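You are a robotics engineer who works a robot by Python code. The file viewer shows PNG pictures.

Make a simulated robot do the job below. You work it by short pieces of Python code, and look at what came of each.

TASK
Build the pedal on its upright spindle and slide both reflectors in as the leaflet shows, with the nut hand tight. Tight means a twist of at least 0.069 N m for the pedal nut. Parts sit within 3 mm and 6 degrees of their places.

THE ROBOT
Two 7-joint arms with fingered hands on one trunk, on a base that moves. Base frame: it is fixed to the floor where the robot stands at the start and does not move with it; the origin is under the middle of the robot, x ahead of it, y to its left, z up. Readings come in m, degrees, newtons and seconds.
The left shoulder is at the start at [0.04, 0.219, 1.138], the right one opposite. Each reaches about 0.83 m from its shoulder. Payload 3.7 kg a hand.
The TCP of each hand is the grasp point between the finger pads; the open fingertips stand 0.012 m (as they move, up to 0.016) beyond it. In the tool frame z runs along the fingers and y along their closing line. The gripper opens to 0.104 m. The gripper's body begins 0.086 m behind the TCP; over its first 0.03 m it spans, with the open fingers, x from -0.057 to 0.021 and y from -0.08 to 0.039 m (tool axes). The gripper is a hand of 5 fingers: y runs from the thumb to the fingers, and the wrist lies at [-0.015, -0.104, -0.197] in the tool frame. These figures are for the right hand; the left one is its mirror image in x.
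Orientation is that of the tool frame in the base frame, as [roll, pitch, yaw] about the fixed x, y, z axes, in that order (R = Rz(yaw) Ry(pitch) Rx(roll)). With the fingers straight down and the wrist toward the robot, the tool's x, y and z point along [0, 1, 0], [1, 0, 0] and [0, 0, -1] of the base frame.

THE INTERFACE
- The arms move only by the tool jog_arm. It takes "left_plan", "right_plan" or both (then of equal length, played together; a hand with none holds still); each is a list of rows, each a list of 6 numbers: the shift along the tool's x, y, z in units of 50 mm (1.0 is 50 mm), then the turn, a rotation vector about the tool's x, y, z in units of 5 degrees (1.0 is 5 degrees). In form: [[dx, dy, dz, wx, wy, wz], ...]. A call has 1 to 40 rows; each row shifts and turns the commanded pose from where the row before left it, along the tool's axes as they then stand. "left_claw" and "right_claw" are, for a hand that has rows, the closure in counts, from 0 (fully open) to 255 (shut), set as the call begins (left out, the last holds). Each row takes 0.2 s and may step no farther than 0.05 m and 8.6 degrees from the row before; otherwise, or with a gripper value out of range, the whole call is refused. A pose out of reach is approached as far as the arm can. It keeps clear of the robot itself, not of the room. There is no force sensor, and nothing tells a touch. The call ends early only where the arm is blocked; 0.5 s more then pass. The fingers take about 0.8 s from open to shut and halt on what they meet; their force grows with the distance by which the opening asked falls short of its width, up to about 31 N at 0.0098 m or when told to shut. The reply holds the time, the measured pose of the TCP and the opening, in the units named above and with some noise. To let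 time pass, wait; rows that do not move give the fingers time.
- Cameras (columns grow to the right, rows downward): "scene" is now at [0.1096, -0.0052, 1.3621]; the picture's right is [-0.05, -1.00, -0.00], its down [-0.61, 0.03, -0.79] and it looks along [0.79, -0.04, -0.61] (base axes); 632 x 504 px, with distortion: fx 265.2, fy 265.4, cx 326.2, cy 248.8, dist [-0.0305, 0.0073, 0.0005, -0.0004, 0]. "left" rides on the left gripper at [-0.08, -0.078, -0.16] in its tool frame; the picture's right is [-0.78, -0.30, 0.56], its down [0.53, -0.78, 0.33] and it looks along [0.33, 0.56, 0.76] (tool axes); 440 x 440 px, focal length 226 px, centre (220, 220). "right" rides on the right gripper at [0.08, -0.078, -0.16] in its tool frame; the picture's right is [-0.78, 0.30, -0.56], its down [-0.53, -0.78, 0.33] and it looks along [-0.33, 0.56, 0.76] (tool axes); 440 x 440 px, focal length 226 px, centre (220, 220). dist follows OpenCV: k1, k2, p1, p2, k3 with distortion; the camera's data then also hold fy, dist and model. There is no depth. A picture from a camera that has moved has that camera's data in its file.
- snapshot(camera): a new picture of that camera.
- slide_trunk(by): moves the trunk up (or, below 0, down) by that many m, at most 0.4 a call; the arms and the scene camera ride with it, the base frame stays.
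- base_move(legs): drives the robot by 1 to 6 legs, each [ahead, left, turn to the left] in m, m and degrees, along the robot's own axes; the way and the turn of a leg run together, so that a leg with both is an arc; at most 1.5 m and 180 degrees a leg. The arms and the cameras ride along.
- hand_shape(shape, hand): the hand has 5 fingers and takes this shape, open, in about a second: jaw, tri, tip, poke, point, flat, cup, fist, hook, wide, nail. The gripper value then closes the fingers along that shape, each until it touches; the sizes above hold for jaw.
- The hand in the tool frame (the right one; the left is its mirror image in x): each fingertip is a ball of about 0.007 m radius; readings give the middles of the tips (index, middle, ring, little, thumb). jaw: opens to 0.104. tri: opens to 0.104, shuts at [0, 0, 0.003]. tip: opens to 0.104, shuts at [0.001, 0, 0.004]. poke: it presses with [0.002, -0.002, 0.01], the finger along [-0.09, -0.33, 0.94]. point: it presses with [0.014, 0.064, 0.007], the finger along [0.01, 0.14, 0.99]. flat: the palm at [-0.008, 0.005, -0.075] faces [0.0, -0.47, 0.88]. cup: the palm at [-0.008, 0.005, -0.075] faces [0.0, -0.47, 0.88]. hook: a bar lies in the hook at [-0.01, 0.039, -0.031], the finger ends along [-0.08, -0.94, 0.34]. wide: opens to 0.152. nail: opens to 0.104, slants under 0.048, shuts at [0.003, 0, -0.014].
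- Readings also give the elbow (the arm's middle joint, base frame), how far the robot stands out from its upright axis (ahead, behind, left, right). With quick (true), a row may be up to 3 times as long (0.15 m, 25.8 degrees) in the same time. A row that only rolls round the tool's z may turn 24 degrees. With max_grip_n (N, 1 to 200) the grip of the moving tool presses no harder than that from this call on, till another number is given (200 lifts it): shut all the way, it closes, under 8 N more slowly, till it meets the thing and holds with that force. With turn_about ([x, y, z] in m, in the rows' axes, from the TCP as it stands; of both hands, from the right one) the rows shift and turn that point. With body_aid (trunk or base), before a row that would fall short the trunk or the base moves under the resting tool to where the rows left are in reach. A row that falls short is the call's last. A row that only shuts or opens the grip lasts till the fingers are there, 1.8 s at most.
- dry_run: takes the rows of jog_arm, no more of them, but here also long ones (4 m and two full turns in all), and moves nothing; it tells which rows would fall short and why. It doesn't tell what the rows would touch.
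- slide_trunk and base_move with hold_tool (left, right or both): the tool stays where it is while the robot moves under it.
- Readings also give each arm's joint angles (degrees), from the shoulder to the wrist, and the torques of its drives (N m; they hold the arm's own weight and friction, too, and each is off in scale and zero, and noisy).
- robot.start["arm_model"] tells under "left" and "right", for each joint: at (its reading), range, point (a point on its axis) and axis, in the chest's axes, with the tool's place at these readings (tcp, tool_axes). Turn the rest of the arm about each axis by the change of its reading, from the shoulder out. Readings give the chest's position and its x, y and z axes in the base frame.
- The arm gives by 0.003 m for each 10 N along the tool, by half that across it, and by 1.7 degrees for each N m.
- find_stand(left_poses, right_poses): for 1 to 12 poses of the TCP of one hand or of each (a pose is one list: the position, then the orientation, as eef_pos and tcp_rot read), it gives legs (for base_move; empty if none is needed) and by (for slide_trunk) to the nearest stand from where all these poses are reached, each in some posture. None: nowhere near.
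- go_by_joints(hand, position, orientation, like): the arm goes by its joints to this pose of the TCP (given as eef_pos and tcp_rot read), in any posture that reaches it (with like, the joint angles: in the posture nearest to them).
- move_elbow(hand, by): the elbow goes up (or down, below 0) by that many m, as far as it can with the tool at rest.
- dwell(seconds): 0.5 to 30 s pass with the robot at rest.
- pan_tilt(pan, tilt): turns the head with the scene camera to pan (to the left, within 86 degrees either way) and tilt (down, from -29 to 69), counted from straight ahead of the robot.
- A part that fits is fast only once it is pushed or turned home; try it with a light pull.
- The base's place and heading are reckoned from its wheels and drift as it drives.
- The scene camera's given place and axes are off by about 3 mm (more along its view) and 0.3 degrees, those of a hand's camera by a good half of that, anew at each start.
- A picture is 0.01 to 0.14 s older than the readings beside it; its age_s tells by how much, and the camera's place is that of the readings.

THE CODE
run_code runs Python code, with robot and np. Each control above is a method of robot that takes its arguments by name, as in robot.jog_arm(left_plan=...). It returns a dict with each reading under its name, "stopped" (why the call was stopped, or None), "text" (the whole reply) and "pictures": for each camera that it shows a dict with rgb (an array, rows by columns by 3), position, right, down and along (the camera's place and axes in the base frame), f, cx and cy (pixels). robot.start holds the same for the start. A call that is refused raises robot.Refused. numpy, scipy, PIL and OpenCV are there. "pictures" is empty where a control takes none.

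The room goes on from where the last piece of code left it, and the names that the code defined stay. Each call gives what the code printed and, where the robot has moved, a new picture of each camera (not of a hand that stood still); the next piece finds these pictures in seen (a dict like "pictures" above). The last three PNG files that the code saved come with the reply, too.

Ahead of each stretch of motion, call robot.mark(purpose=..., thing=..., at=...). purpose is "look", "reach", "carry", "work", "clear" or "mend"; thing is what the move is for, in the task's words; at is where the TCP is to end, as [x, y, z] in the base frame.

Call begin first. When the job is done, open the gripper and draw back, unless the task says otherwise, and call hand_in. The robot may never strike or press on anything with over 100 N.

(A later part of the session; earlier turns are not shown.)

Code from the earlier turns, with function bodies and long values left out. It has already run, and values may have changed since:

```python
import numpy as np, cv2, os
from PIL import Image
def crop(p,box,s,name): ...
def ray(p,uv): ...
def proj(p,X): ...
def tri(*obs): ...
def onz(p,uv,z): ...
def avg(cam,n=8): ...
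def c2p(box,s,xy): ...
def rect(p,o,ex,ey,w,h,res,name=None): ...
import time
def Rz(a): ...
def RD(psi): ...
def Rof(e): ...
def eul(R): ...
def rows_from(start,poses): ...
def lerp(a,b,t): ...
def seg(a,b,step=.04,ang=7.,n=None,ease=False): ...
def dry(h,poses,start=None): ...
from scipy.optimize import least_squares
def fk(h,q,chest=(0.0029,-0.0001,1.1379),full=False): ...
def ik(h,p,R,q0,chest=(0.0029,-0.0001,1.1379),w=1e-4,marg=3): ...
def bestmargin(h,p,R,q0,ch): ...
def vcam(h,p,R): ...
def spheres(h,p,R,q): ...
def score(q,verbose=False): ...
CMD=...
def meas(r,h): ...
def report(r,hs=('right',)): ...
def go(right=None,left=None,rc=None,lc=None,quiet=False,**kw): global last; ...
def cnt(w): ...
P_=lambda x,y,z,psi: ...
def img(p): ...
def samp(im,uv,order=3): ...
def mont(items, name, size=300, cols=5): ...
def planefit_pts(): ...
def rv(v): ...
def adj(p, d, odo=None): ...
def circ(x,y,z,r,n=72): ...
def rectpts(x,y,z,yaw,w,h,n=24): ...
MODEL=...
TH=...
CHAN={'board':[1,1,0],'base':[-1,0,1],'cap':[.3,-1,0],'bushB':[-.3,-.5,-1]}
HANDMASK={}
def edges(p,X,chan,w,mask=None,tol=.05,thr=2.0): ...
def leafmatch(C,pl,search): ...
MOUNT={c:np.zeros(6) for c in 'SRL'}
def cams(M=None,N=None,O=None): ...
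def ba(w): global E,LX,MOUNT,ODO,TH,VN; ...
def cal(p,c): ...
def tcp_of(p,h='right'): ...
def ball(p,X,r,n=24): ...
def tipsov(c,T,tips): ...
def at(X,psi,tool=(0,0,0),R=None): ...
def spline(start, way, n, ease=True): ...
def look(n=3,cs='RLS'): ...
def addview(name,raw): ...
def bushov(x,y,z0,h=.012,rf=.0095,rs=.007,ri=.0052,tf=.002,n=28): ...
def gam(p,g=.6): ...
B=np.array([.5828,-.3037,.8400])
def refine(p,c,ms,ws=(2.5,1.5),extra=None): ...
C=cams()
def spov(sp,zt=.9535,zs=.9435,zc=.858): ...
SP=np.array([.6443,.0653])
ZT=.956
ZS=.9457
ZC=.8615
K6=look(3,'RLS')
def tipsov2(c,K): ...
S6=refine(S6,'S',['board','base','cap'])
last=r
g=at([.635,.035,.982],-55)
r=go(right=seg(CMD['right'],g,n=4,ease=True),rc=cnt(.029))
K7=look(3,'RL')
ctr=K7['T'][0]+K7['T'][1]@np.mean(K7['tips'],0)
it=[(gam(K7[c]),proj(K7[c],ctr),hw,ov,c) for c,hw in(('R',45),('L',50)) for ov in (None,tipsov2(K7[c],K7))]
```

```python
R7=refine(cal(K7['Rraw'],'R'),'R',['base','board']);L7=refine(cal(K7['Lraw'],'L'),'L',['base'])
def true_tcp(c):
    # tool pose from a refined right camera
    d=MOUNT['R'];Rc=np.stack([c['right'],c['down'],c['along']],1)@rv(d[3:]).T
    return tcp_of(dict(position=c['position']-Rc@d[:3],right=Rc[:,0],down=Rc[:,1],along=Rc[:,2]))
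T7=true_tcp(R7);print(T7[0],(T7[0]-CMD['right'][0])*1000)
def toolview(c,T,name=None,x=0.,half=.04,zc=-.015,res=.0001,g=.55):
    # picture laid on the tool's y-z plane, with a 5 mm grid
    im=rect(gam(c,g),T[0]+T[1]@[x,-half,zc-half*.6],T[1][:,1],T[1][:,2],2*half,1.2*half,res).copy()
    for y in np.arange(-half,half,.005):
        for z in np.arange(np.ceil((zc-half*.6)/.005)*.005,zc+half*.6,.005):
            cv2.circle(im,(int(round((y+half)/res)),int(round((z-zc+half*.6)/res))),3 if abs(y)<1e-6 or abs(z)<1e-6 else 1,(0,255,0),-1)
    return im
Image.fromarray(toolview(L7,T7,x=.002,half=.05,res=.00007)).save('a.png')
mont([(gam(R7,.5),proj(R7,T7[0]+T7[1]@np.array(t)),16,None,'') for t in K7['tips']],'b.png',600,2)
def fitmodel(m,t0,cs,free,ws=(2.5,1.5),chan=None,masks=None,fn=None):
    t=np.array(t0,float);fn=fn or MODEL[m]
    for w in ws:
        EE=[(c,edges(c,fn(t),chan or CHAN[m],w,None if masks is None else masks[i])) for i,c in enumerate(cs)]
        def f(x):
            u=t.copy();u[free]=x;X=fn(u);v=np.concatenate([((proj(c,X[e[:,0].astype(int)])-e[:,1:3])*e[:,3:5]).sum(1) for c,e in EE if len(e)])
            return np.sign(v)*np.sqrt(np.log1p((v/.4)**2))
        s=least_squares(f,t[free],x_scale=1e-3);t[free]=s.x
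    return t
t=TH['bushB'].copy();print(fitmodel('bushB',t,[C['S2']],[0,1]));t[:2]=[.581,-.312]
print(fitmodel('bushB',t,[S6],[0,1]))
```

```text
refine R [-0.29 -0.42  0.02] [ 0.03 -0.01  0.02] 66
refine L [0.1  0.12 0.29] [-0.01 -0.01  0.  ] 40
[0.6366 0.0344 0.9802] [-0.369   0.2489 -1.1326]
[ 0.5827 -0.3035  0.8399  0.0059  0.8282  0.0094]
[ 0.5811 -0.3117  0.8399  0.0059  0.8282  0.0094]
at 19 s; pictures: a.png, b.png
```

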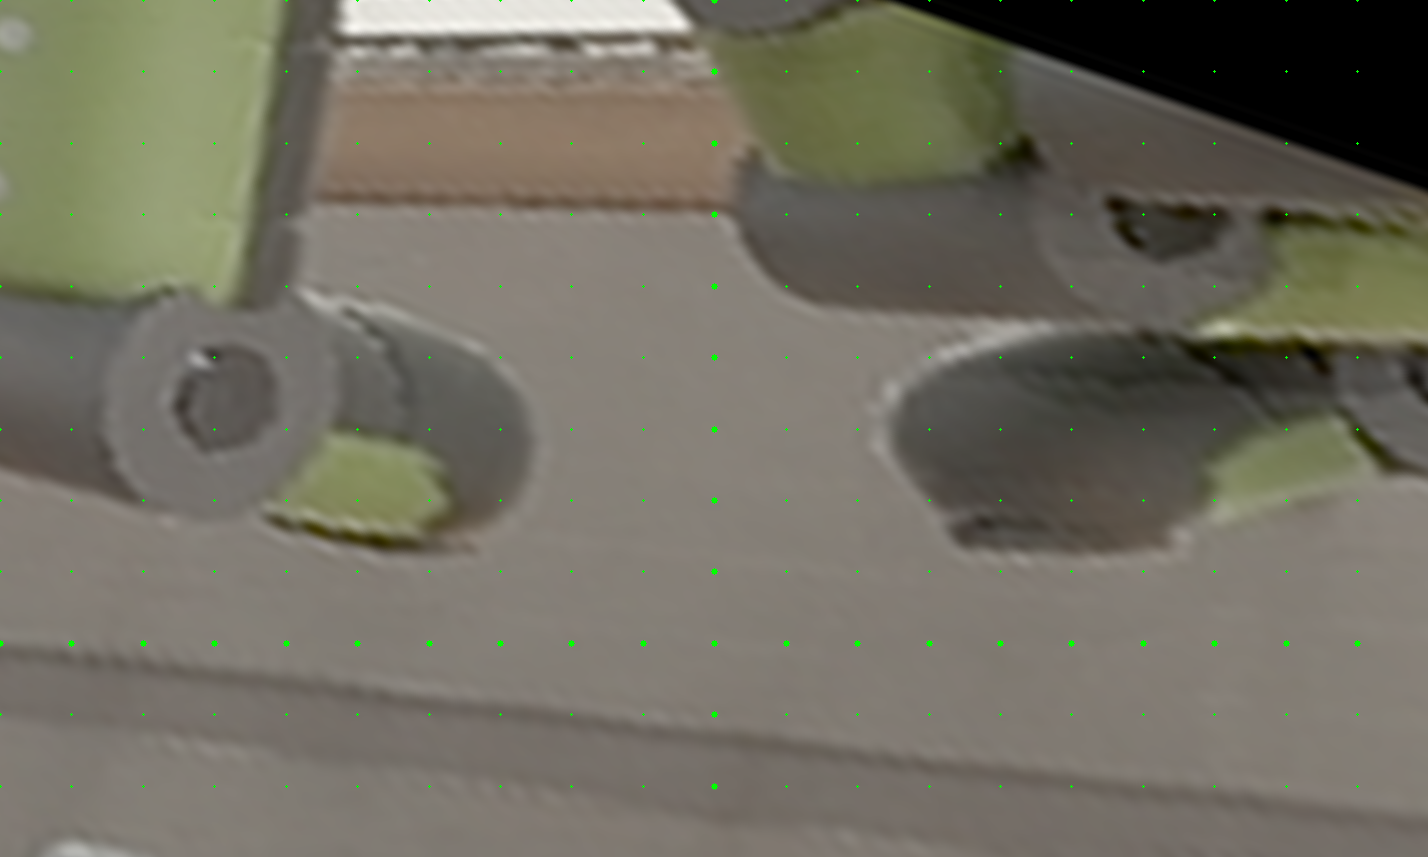

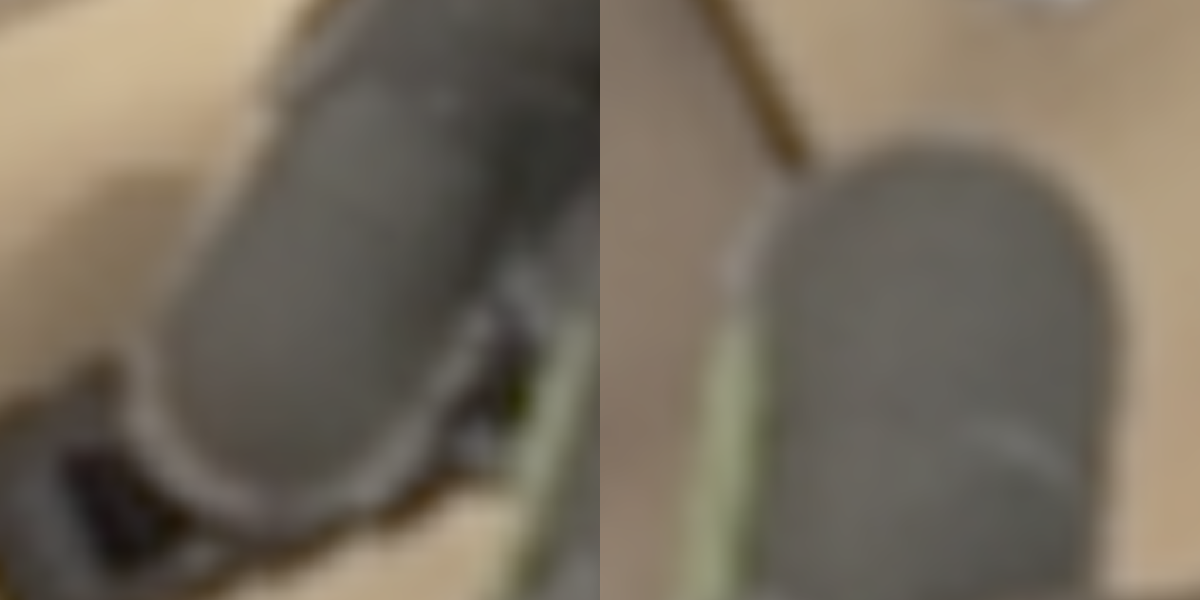

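```python
NAIL=np.array([.002,.0004,-.0065]);ZB=.8283
BB=np.array([.5811,-.3117,ZB]);OFF=np.array([-.0018,.0006,.0005])
r=go(right=spline(CMD['right'],[at([.60,-.14,.975],-48),at(BB+[.002,.012,.085],-45,NAIL),at(BB+[0,0,.035],-45,NAIL),at(BB+[0,0,.004],-45,NAIL)],17),rc=200)
print(r['right_fingertips'])
K8=look(3,'R');K8['tips']=[K8['tips'][0],K8['tips'][2]]
R8=refine(cal(K8['Rraw'],'R'),'R',['board','cap']);T8=true_tcp(R8);print('true',T8[0],(T8[0]-CMD['right'][0])*1000)
t=TH['bushB'].copy();t[:2]=BB[:2];t=fitmodel('bushB',t,[R8],[0,1]);print(t,'in tool',T8[1].T@(np.r_[t[:2],ZB]-T8[0]))
K8['T']=T8
it=[(gam(R8),proj(R8,BB+[0,0,.008]),36,ov,'') for ov in (None,np.r_[proj(R8,bushov(t[0],t[1],ZB,.012)),tipsov2(R8,K8)])]
mont(it,'a.png',700,2)
```

```text
right t 23.3 pos [ 0.5813 -0.3123  0.8275] err mm [0.1 1.1 2.2] rot err [ 0.07  0.07 -0.2 ] w 0.0228 q [97.2, 72.5, -120.8, 109.5, -136.6, 67.4, -80.8] tau [11.61, -1.16, 5.9, 2.52, -0.69, 0.15, -0.06]
[[0.0035, 0.0196, -0.0137], [-0.0092, -0.004, -0.0469], [-0.0248, -0.0067, -0.0561], [-0.0355, -0.0081, -0.061], [0.0031, -0.019, -0.015]]
tcp [ 0.5805 -0.3126  0.828 ] minus cmd mm [-0.7  0.8  2.7] rot [ 0.12  0.11 -0.18]
refine R [-0.48  0.49  1.12] [-0.02  0.   -0.01] 62
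true [ 0.5803 -0.3128  0.8267] [-0.8592  0.5907  1.3919]
[ 0.5812 -0.3118  0.8399  0.0059  0.8282  0.0094] in tool [ 0.0013 -0.0001 -0.0016]
at 23 s; pictures: scene, right, a.png
```

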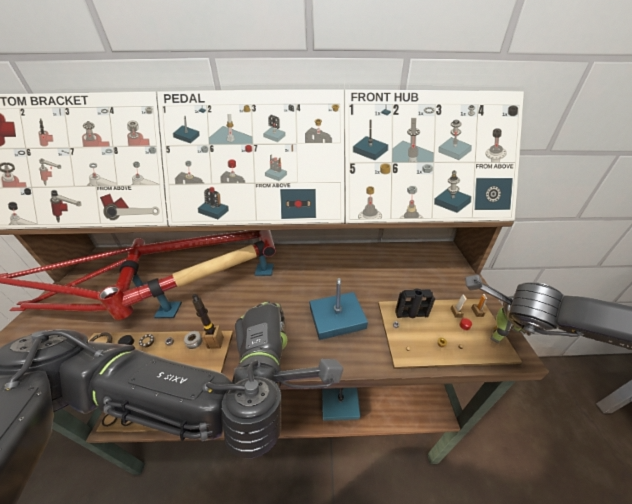

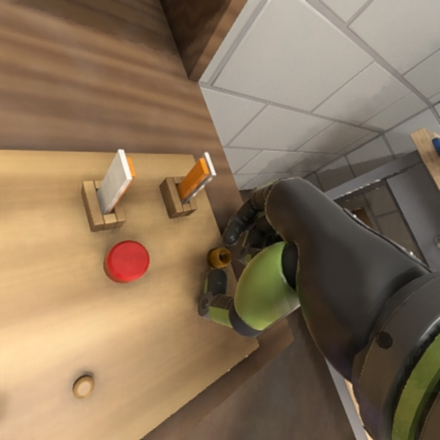

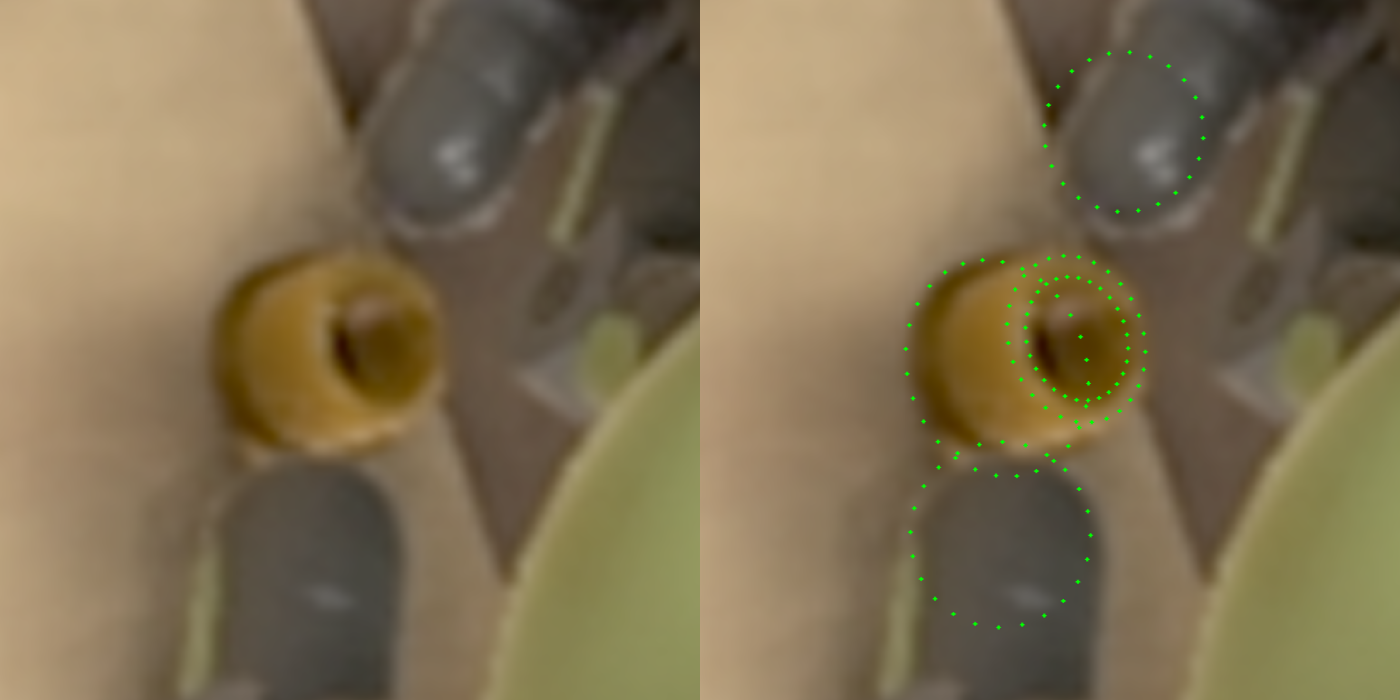

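```python
p,R=CMD['right'];g=(p+R@[-.0009,-.0004,.0050],R)
r=go(right=seg(CMD['right'],g,n=2))
r=go(right=[g],rc=255,max_grip_n=5)
r=robot.dwell(seconds=.5);last=r;print(r['clock'],r['right_gripper_width'],r['right_fingertips'],r['right_joint torques'])
K9=look(3,'R');K9['tips']=[K9['tips'][0],K9['tips'][2]]
R9=refine(cal(K9['Rraw'],'R'),'R',['board','cap']);T9=true_tcp(R9);print('true',T9[0],(T9[0]-CMD['right'][0])*1000);K9['T']=T9
it=[(gam(R9),proj(R9,BB+[0,0,.008]),30,ov,'') for ov in (None,np.r_[proj(R9,bushov(t[0],t[1],ZB,.012)),tipsov2(R9,K9)])]
mont(it,'a.png',700,2)
```

```text
right t 23.9 pos [ 0.5796 -0.3144  0.8217] err mm [-0.7 -0.6  1.4] rot err [ 0.07  0.07 -0.2 ] w 0.0228 q [96.4, 72.4, -121.0, 109.3, -137.3, 66.8, -80.2] tau [10.53, -0.88, 5.16, 2.87, -0.64, 0.0, -0.06]
right t 25.6 pos [ 0.5794 -0.3142  0.8218] err mm [-0.9 -0.4  1.5] rot err [ 0.   0.  -0.2] w 0.0142 q [96.4, 72.4, -121.0, 109.4, -137.4, 66.8, -80.2] tau [11.46, -0.67, 5.56, 2.54, -0.69, 0.02, -0.03]
26.6 0.013 [[0.0022, 0.0133, -0.0132], [-0.0079, -0.0028, -0.0572], [-0.0253, -0.0039, -0.0633], [-0.0367, -0.0054, -0.0689], [0.0031, -0.0151, -0.015]] [10.37, -0.54, 5.34, 1.98, -0.67, 0.22, -0.03]
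tcp [ 0.5785 -0.3135  0.8228] minus cmd mm [-1.7  0.3  2.5] rot [ 0.06  0.14 -0.07]
refine R [-0.52 -0.45  0.79] [ 0.01 -0.    0.02] 61
true [ 0.5793 -0.3137  0.822 ] [-0.9674  0.08    1.7403]
at 29 s; pictures: scene, right, a.png
```

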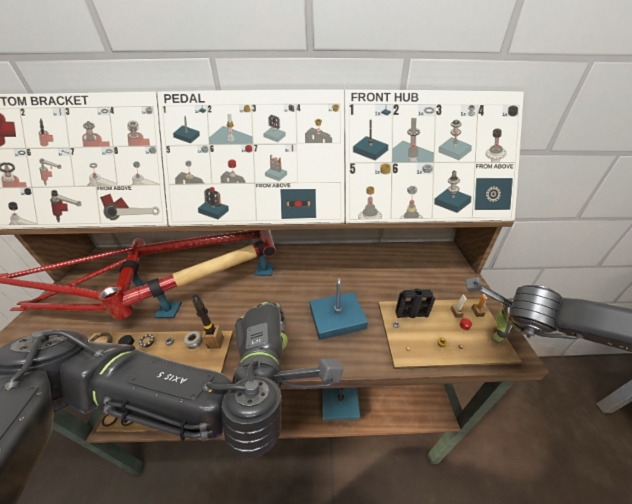

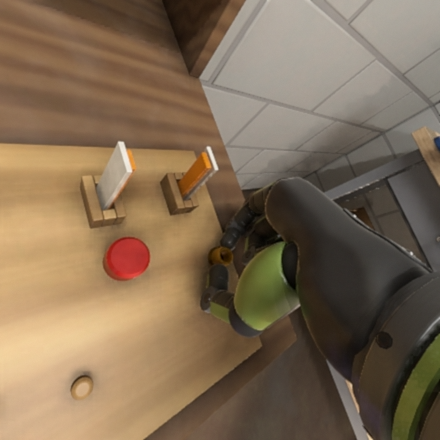

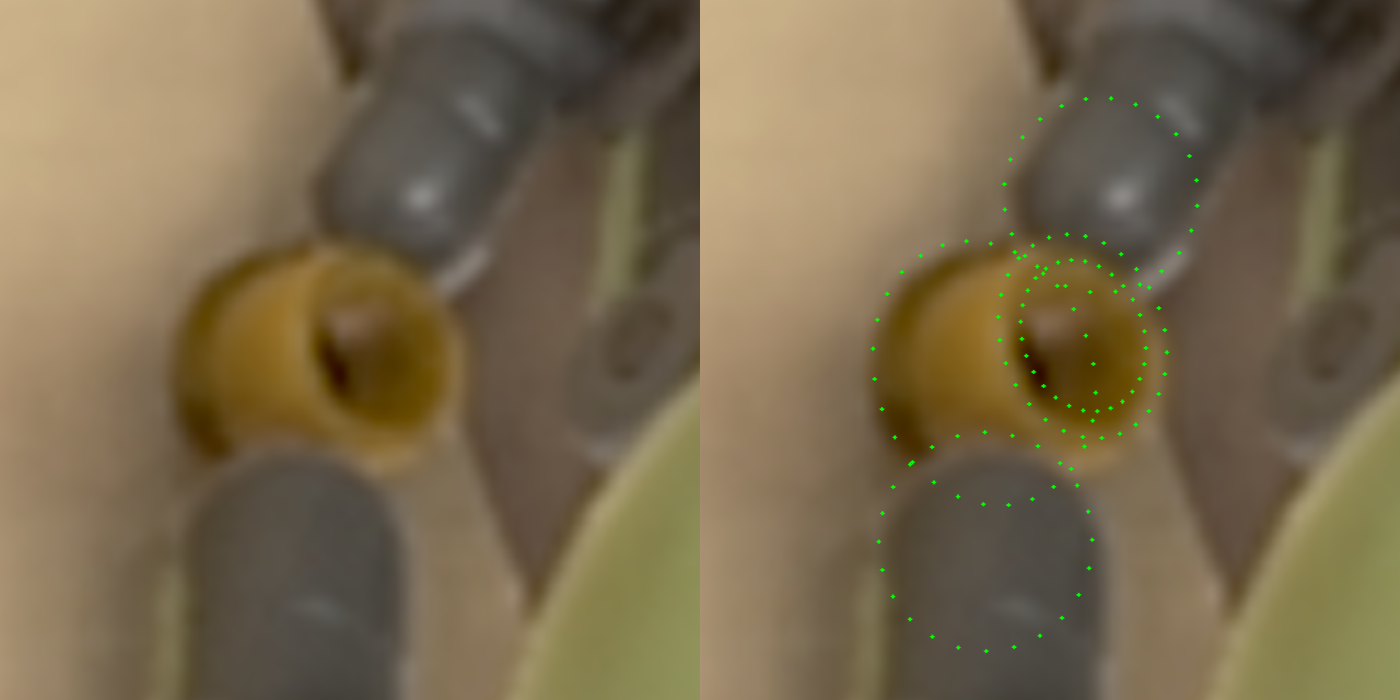

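```python
robot.mark(purpose='carry',thing='lower bush',at=[.643,.064,.96])
p,R=CMD['right']
r=go(right=[(p+[0,0,z],R) for z in (.005,.013,.021,.029)])
a=robot.snapshot(camera='right')['pictures']['right'];time.sleep(1.0);b=robot.snapshot(camera='right')['pictures']['right']
it=[(gam(k),(220,258),30,None,'') for k in (K9['Rraw'],a,b)]
mont(it,'a.png',500,3);print(r['right_fingertips'])
```

```text
right t 31.1 pos [ 0.5777 -0.3137  0.85  ] err mm [-2.6  0.1  0.7] rot err [ 0.21  0.07 -0.1 ] w 0.0125 q [99.5, 74.3, -119.0, 111.4, -134.4, 70.1, -83.9] tau [11.01, -1.74, 6.07, 2.15, -0.71, 0.11, -0.06]
[[0.003, 0.0127, -0.0133], [-0.0079, -0.0028, -0.0572], [-0.0253, -0.0039, -0.0633], [-0.0367, -0.0054, -0.0689], [0.0032, -0.0157, -0.0148]]
at 31 s; pictures: scene, right, a.png
```

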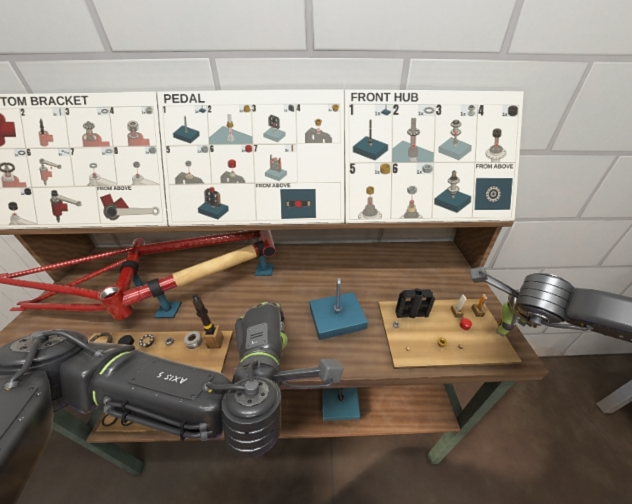

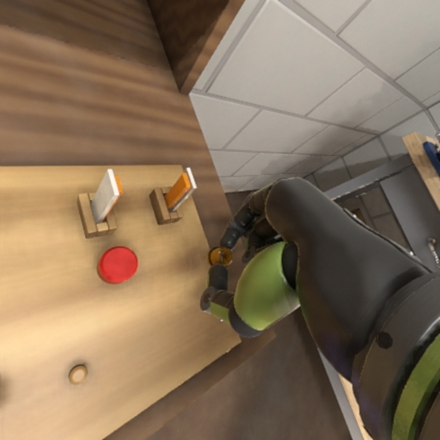

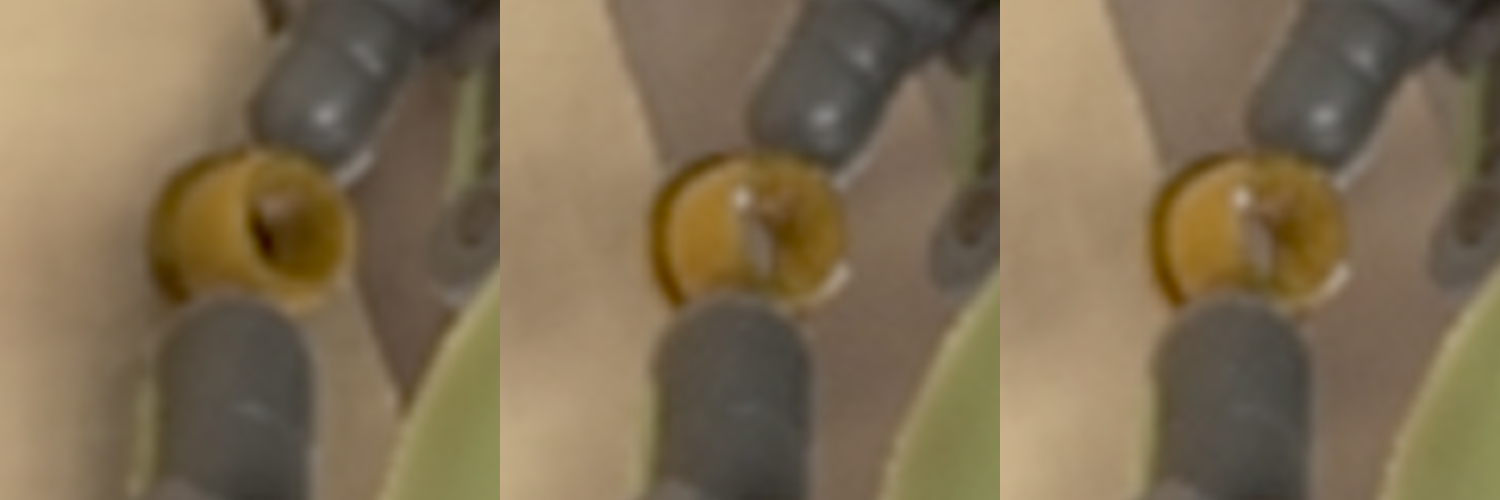

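```python
OFF=np.array([-.0008,0,0.])
HB=np.array([.002,-.001,-.0065])
r=go(right=spline(CMD['right'],[at([.585,-.295,.93],-47,HB),at([.61,-.14,.98],-56,HB),at([.64,.04,.982],-66,HB),at([*SP,.966],-70,HB)],16))
def look2(n=3):
    K=look(n,'RL');K['R']=refine(K['R'],'R',['base']);K['L']=refine(K['L'],'L',['base'],extra=HANDMASK['L']);K['T']=true_tcp(K['R']);K['tips']=[K['tips'][0],K['tips'][2]]
    print('true tcp',K['T'][0],((K['T'][0]-CMD['right'][0])*1000).round(1));return K
def sideview(c,ctr,half=.025,res=.00007,g=.55,grid=True):
    # upright view square to the camera's bearing, centred on ctr
    d=np.array(ctr)-c['position'];d[2]=0;d/=np.linalg.norm(d);e1=np.cross(d,[0,0,1]);e2=np.array([0,0,-1.])
    im=rect(gam(c,g),np.array(ctr)-e1*half-e2*half,e1,e2,2*half,2*half,res).copy()
    if grid:
        for a in np.arange(-half,half,.005):
            for b in np.arange(-half,half,.005): cv2.circle(im,(int(round((a+half)/res)),int(round((b+half)/res))),3 if abs(a)<1e-6 or abs(b)<1e-6 else 1,(0,255,0),-1)
    return im
K10=look2()
Image.fromarray(np.hstack([sideview(K10[c],[*SP,.966]) for c in 'RL'])).save('a.png')
it=[(gam(K10[c]),proj(K10[c],[*SP,.966]),hw,None,c) for c,hw in(('R',28),('L',32))]
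mont(it,'b.png',700,2)
```

```text
right t 35.3 pos [0.6415 0.0635 0.9596] err mm [-2.1 -0.2  0.1] rot err [ 0.16 -0.15 -0.1 ] w 0.0122 q [108.3, 3.3, -112.8, 77.6, -91.4, 101.7, -41.5] tau [18.44, 1.76, 4.42, 0.33, -0.58, 0.5, -0.07]
tcp [0.6422 0.0635 0.9576] minus cmd mm [-1.4 -0.2 -1.9] rot [ 0.2  -0.   -0.14]
refine R [-0.46 -0.78 -0.59] [ 0.04 -0.04  0.03] 39
refine L [0.26 0.39 0.02] [-0.02  0.01  0.01] 37
true tcp [0.6433 0.0637 0.958 ] [-0.2  0.  -1.5]
at 35 s; pictures: scene, right, a.png, b.png
```

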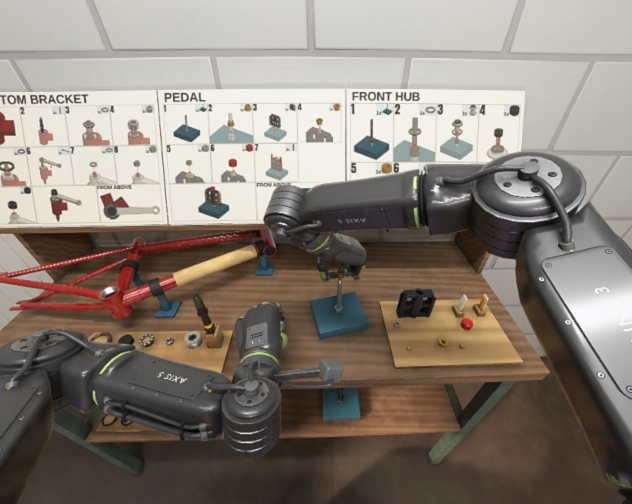

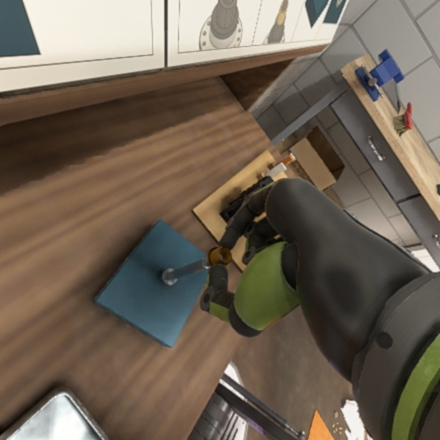

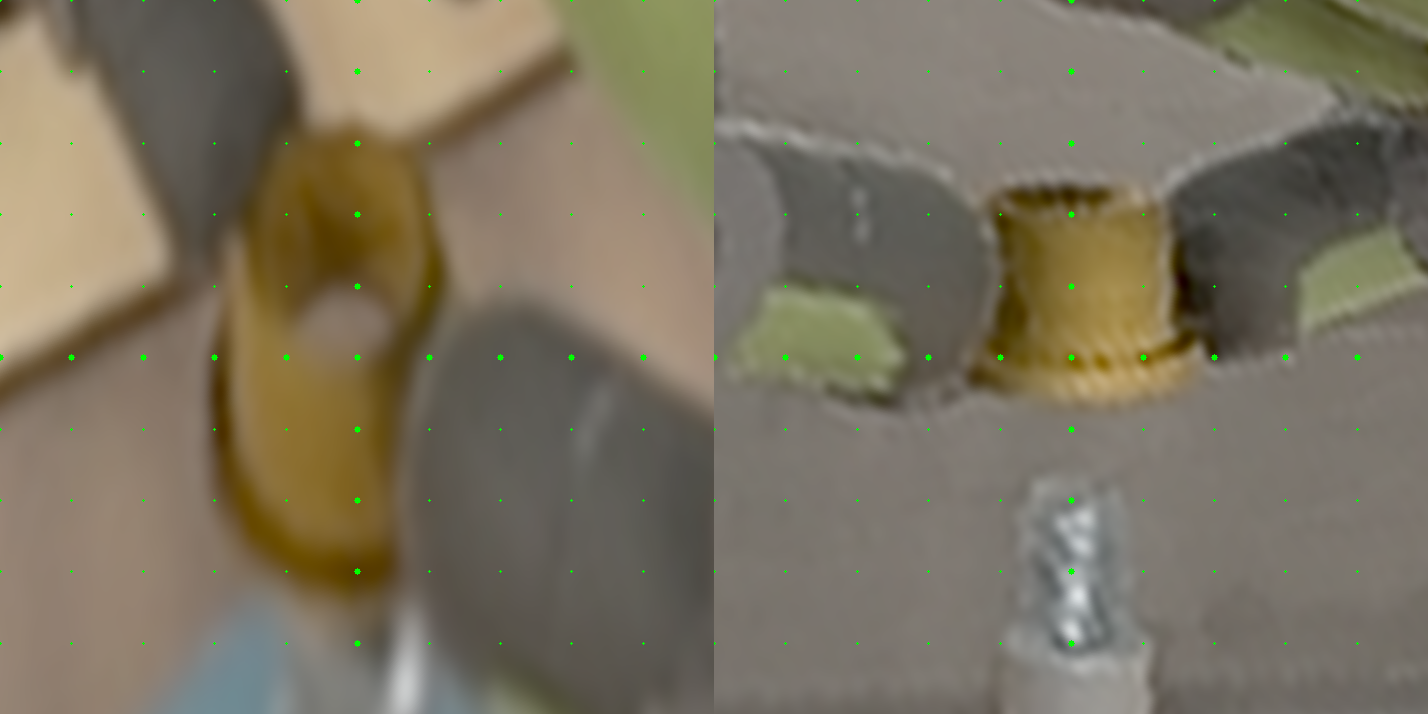

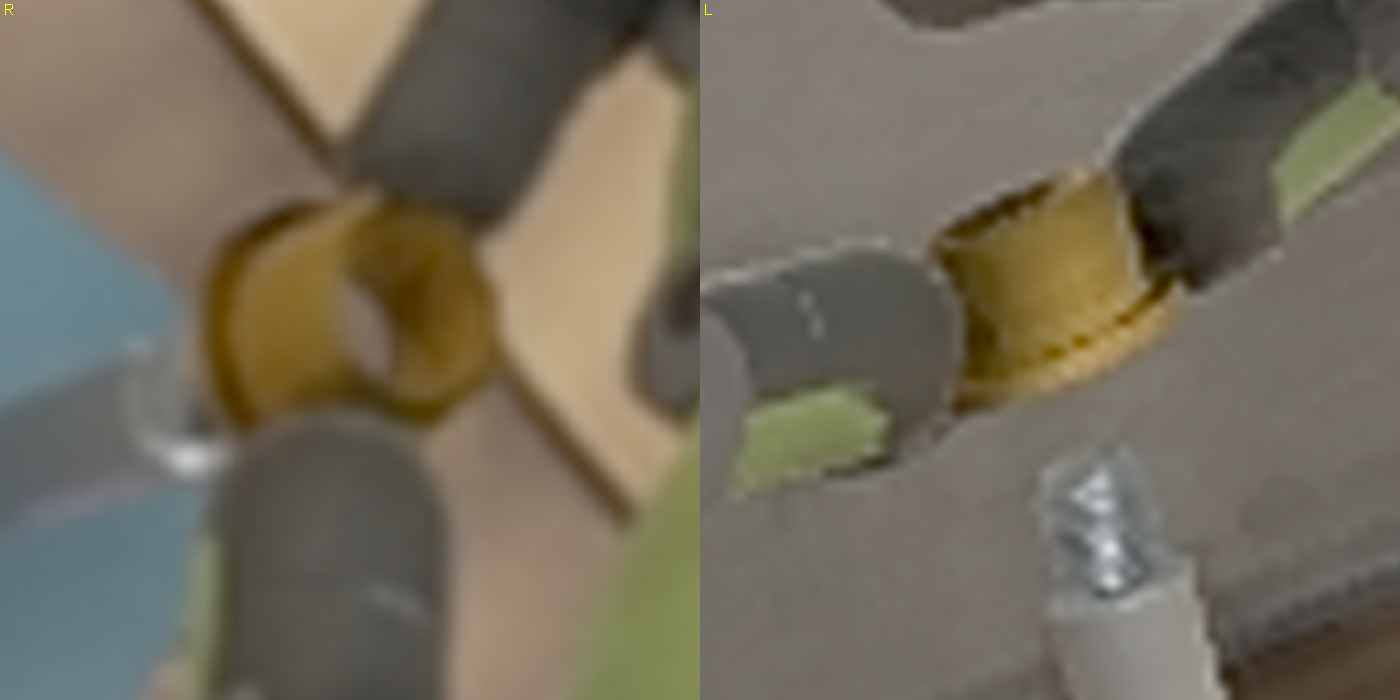

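```python
def posed(P,t): return P@rv([t[3],t[4],0]).T+t[:3]
BUSH=np.r_[circ(0,0,0,.0095,48),circ(0,0,.002,.0095,48),circ(0,0,.012,.007,48)]
BUSHV=np.r_[circ(0,0,0,.0095,24),circ(0,0,.012,.007,24),circ(0,0,.012,.0052,24),circ(0,0,0,.0052,24)]
def yel(c):
    q=dict(c);f=img(c);y=(f[...,0]+f[...,1]-2*f[...,2])/(f.sum(-1)+30)*200;q['f32']=np.repeat(y[...,None],3,-1);return q
def tipmask(c,K,r=.0078):
    m=np.zeros((440,440),np.uint8)
    for t in K['tips']:
        cv2.fillConvexPoly(m,ball(c,K['T'][0]+K['T'][1]@np.array(t),r).round().astype(np.int32),1)
    return m
K=K10;t0=[.6443,.064,.9645,0,0]
tb=fitmodel(None,t0,[yel(K['R']),yel(K['L'])],[0,1,2,3,4],ws=(3,2,1.5),chan=[1,0,0],masks=[tipmask(K[c],K) for c in 'RL'],fn=lambda t:posed(BUSH,t))
print(tb[:3],(tb[:2]-SP)*1000,np.degrees(tb[3:]))
it=[(gam(K[c]),proj(K[c],[*SP,.962]),hw,proj(K[c],np.r_[posed(BUSHV,tb),spov(SP,ZT,ZS,ZC)]),c) for c,hw in(('R',28),('L',32))]
it+=[(gam(K[c]),proj(K[c],[*SP,.905]),hw,proj(K[c],spov(SP,ZT,ZS,ZC)),c) for c,hw in(('R',28),('L',55))]
mont(it,'b.png',700,2)
```

```text
[0.6451 0.0657 0.9647] [0.8391 0.3523] [1.4563 4.5326]
at 35 s; pictures: b.png
```

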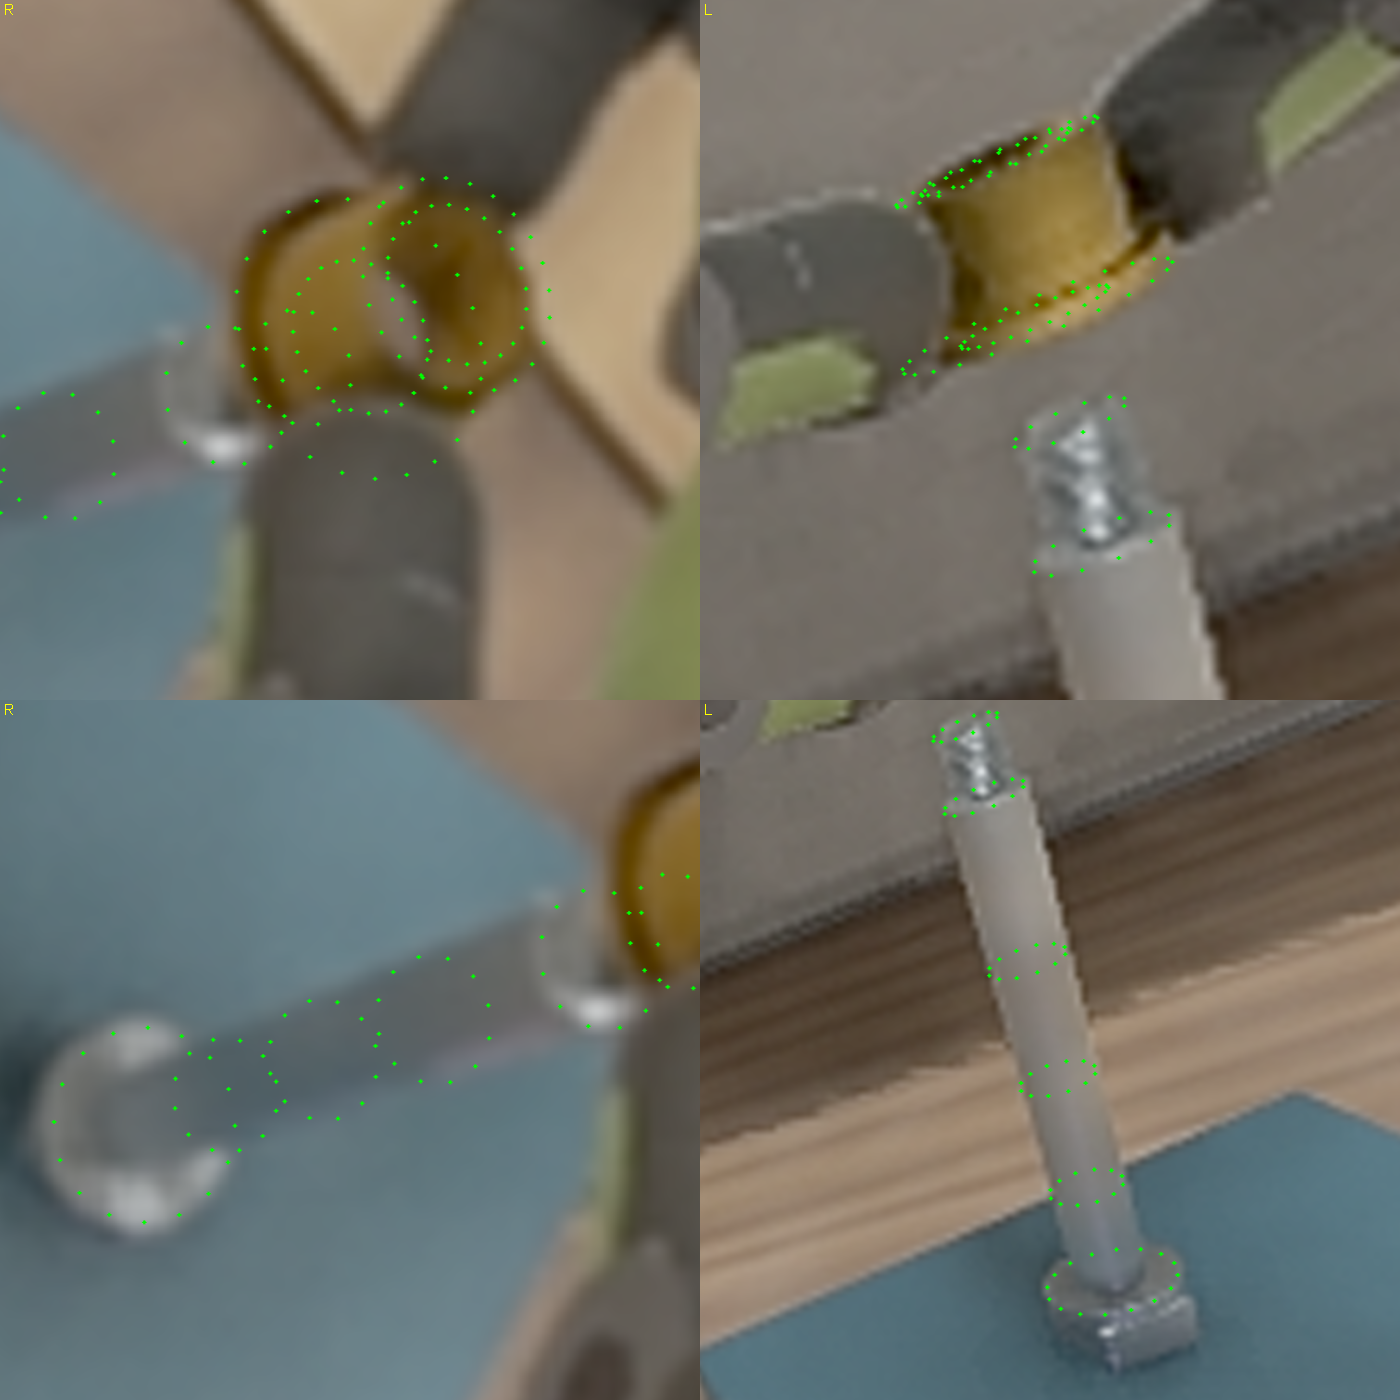

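```python
def shift_turn(pose,pivot,d,w=(0,0,0),off=None):
    # move the commanded pose by d and turn it by w (deg, base axes) about the true point pivot
    p,R=pose;Q=rv(np.radians(w));off=np.zeros(3) if off is None else off
    piv=np.array(pivot)-off
    return (piv+Q@(p-piv)+np.array(d),Q@R)
off=K10['T'][0]-CMD['right'][0]
g1=shift_turn(CMD['right'],[*SP,.9647],[-.00027,-.00055,-.005],[6*.899,-6*.438,0],off)
g2=(g1[0]+[0,0,-.011],g1[1])
r=go(right=seg(CMD['right'],g1,n=2)+seg(g1,g2,n=3))
K11=look2()
Image.fromarray(np.hstack([sideview(K11[c],[*SP,.95]) for c in 'RL'])).save('a.png')
```

```text
right t 36.6 pos [0.6431 0.0624 0.9436] err mm [-0.5 -1.4  0.3] rot err [ 0.02  0.02 -0.14] w 0.0122 q [107.1, 7.2, -112.2, 82.8, -93.6, 96.5, -37.0] tau [18.19, 0.97, 4.53, 0.29, -0.56, 0.41, 0.0]
tcp [0.6428 0.0625 0.9432] minus cmd mm [-0.8 -1.2 -0.2] rot [ 0.15  0.13 -0.08]
refine R [-0.17 -0.16  0.3 ] [ 0.02 -0.01  0.  ] 37
refine L [0.38 0.38 0.03] [-0.02  0.01  0.01] 40
true tcp [0.6431 0.0624 0.9429] [-0.5 -1.4 -0.5]
at 37 s; pictures: scene, right, a.png
```

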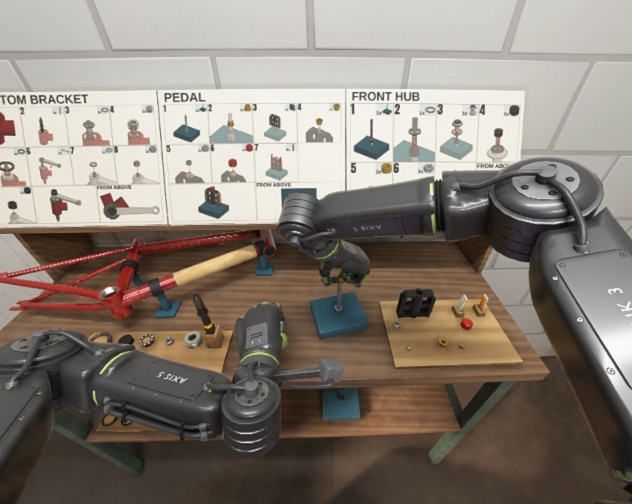

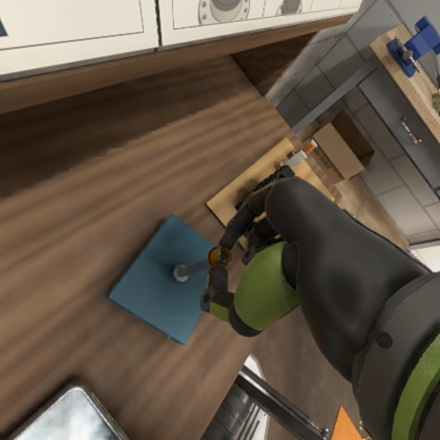

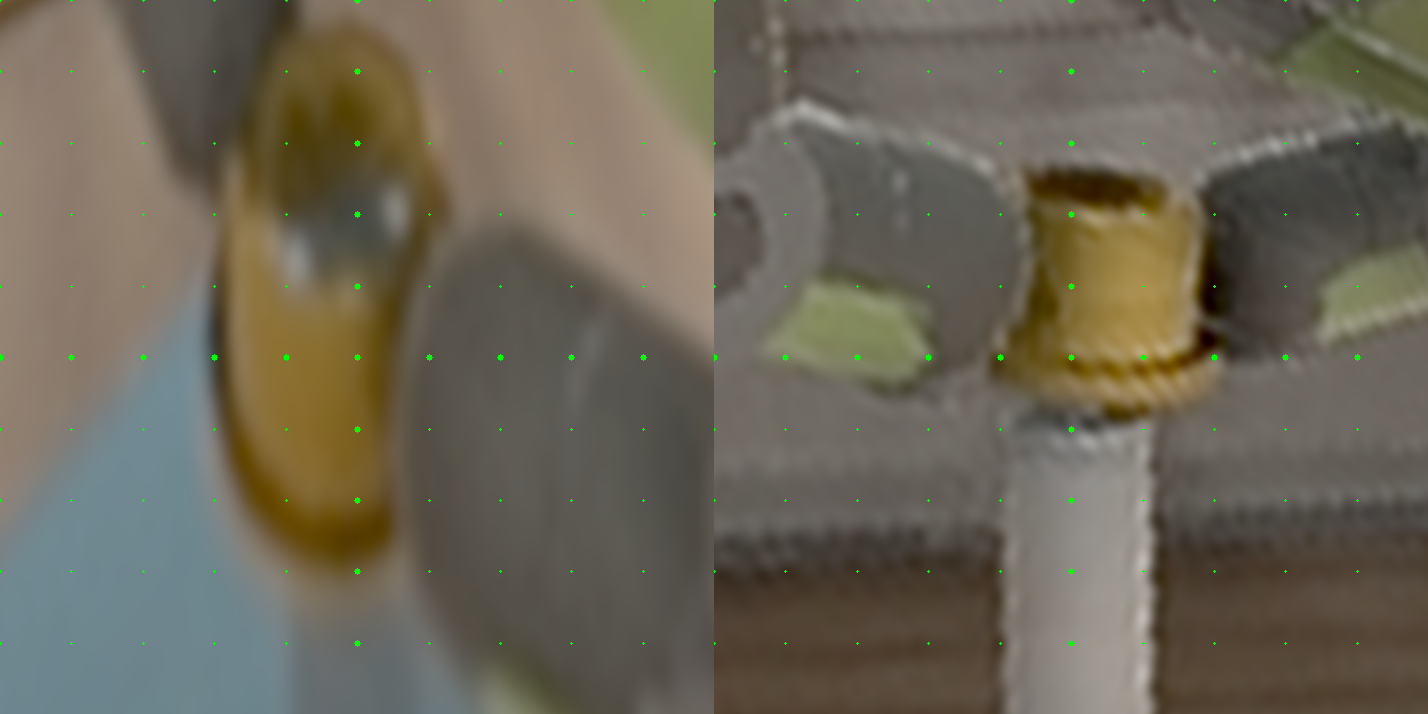

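```python
p,R=CMD['right'];g1=(p+[-.0002,.0017,-.001],R);g2=(g1[0]+[0,0,-.0055],R)
r=go(right=[g1]+seg(g1,g2,n=3))
K12=look2()
Image.fromarray(np.hstack([sideview(K12[c],[*SP,.95]) for c in 'RL'])).save('a.png')
```

```text
right t 37.7 pos [0.6428 0.0646 0.9389] err mm [-0.6 -0.9  2.1] rot err [-0.04 -0.11 -0.25] w 0.0128 q [106.7, 6.8, -112.4, 82.7, -93.9, 96.4, -36.5] tau [15.58, -0.38, 4.87, 1.07, -0.13, -0.29, -0.18]
tcp [0.6425 0.0645 0.9402] minus cmd mm [-0.9 -0.9  3.4] rot [ 0.06 -0.01 -0.19]
refine R [ 0.12 -0.14  0.46] [ 0.01  0.01 -0.  ] 32
refine L [0.25 0.53 0.44] [-0.04 -0.    0.03] 40
true tcp [0.6425 0.0641 0.94  ] [-0.9 -1.4  3.1]
at 38 s; pictures: scene, right, a.png
```

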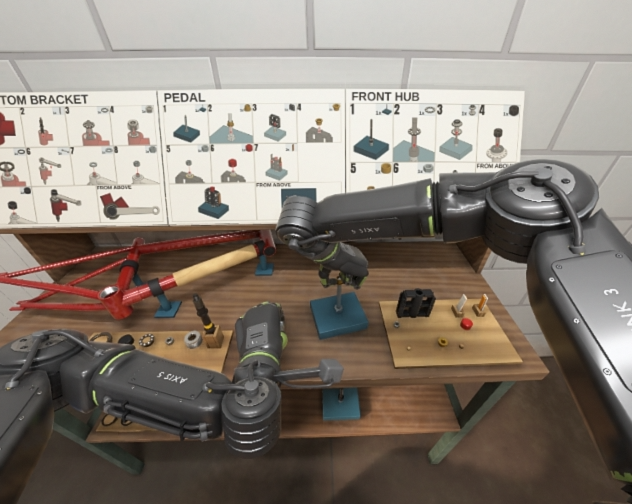

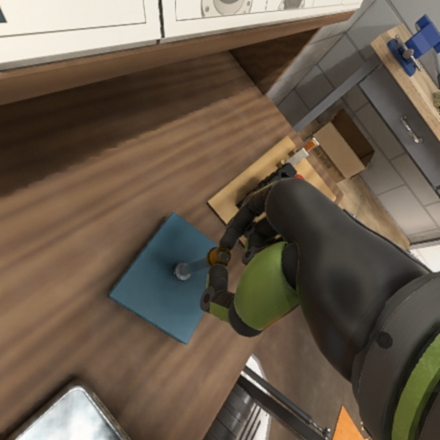

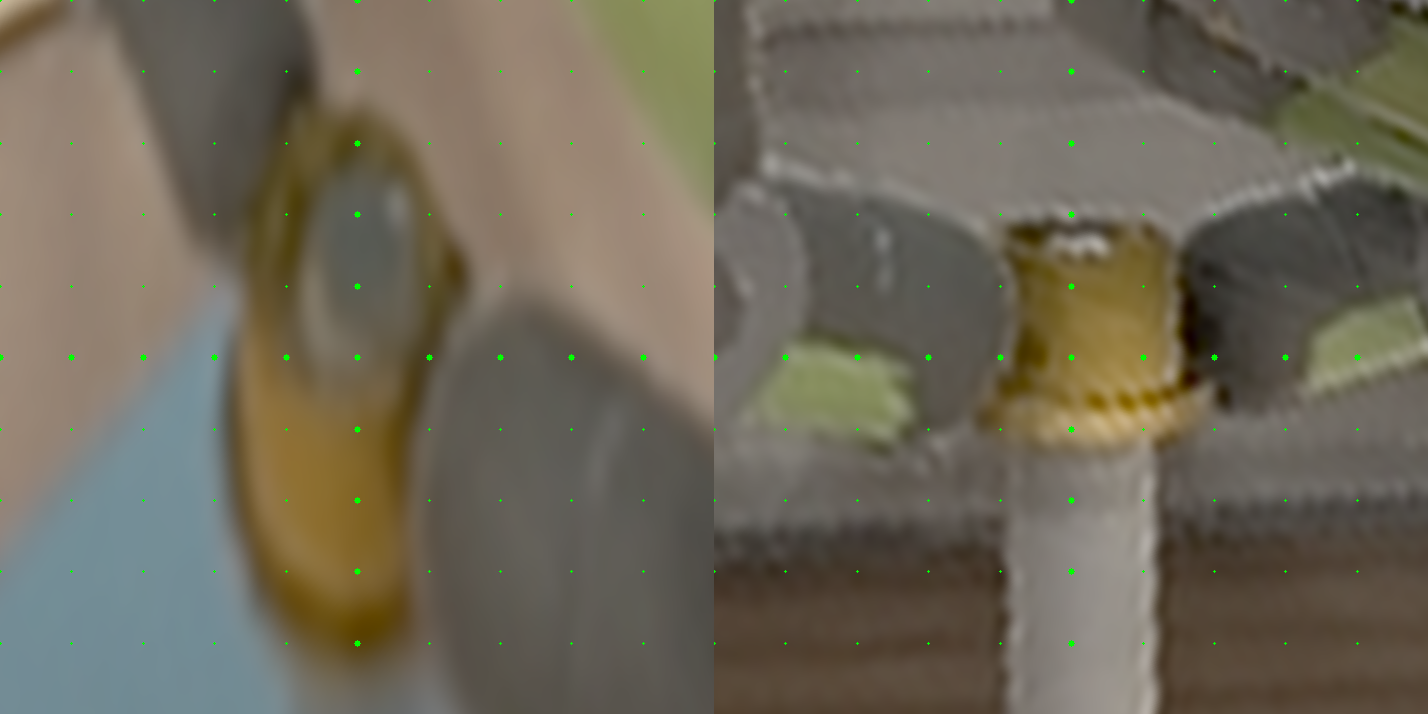

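```python
robot.mark(purpose='work',thing='lower bush',at=[.642,.065,.93])
p,R=CMD['right'];g1=(p+[-.0003,.0004,.003],R);g2=(p+[-.00055,.00085,.003],R);g3=(p+[-.00055,.00085,.0003],R)
r=go(right=[g1,g2]+seg(g2,g3,n=2))
K13=look2()
Image.fromarray(np.hstack([sideview(K13[c],[*SP,.95]) for c in 'RL'])).save('a.png')
```

```text
right t 38.8 pos [0.6427 0.065  0.9392] err mm [-0.2 -1.3  2.1] rot err [-0.04 -0.11 -0.25] w 0.0129 q [106.7, 6.8, -112.3, 82.7, -93.9, 96.4, -36.5] tau [15.0, -0.3, 5.05, 0.55, 0.05, -0.37, -0.13]
tcp [0.6424 0.065  0.9405] minus cmd mm [-0.5 -1.3  3.3] rot [ 0.08 -0.   -0.16]
refine R [ 0.12 -0.06  0.48] [ 0.01  0.01 -0.  ] 33
refine L [0.12 0.63 0.56] [-0.05 -0.01  0.03] 35
true tcp [0.6423 0.0646 0.9402] [-0.6 -1.8  3. ]
at 39 s; pictures: scene, a.png
```

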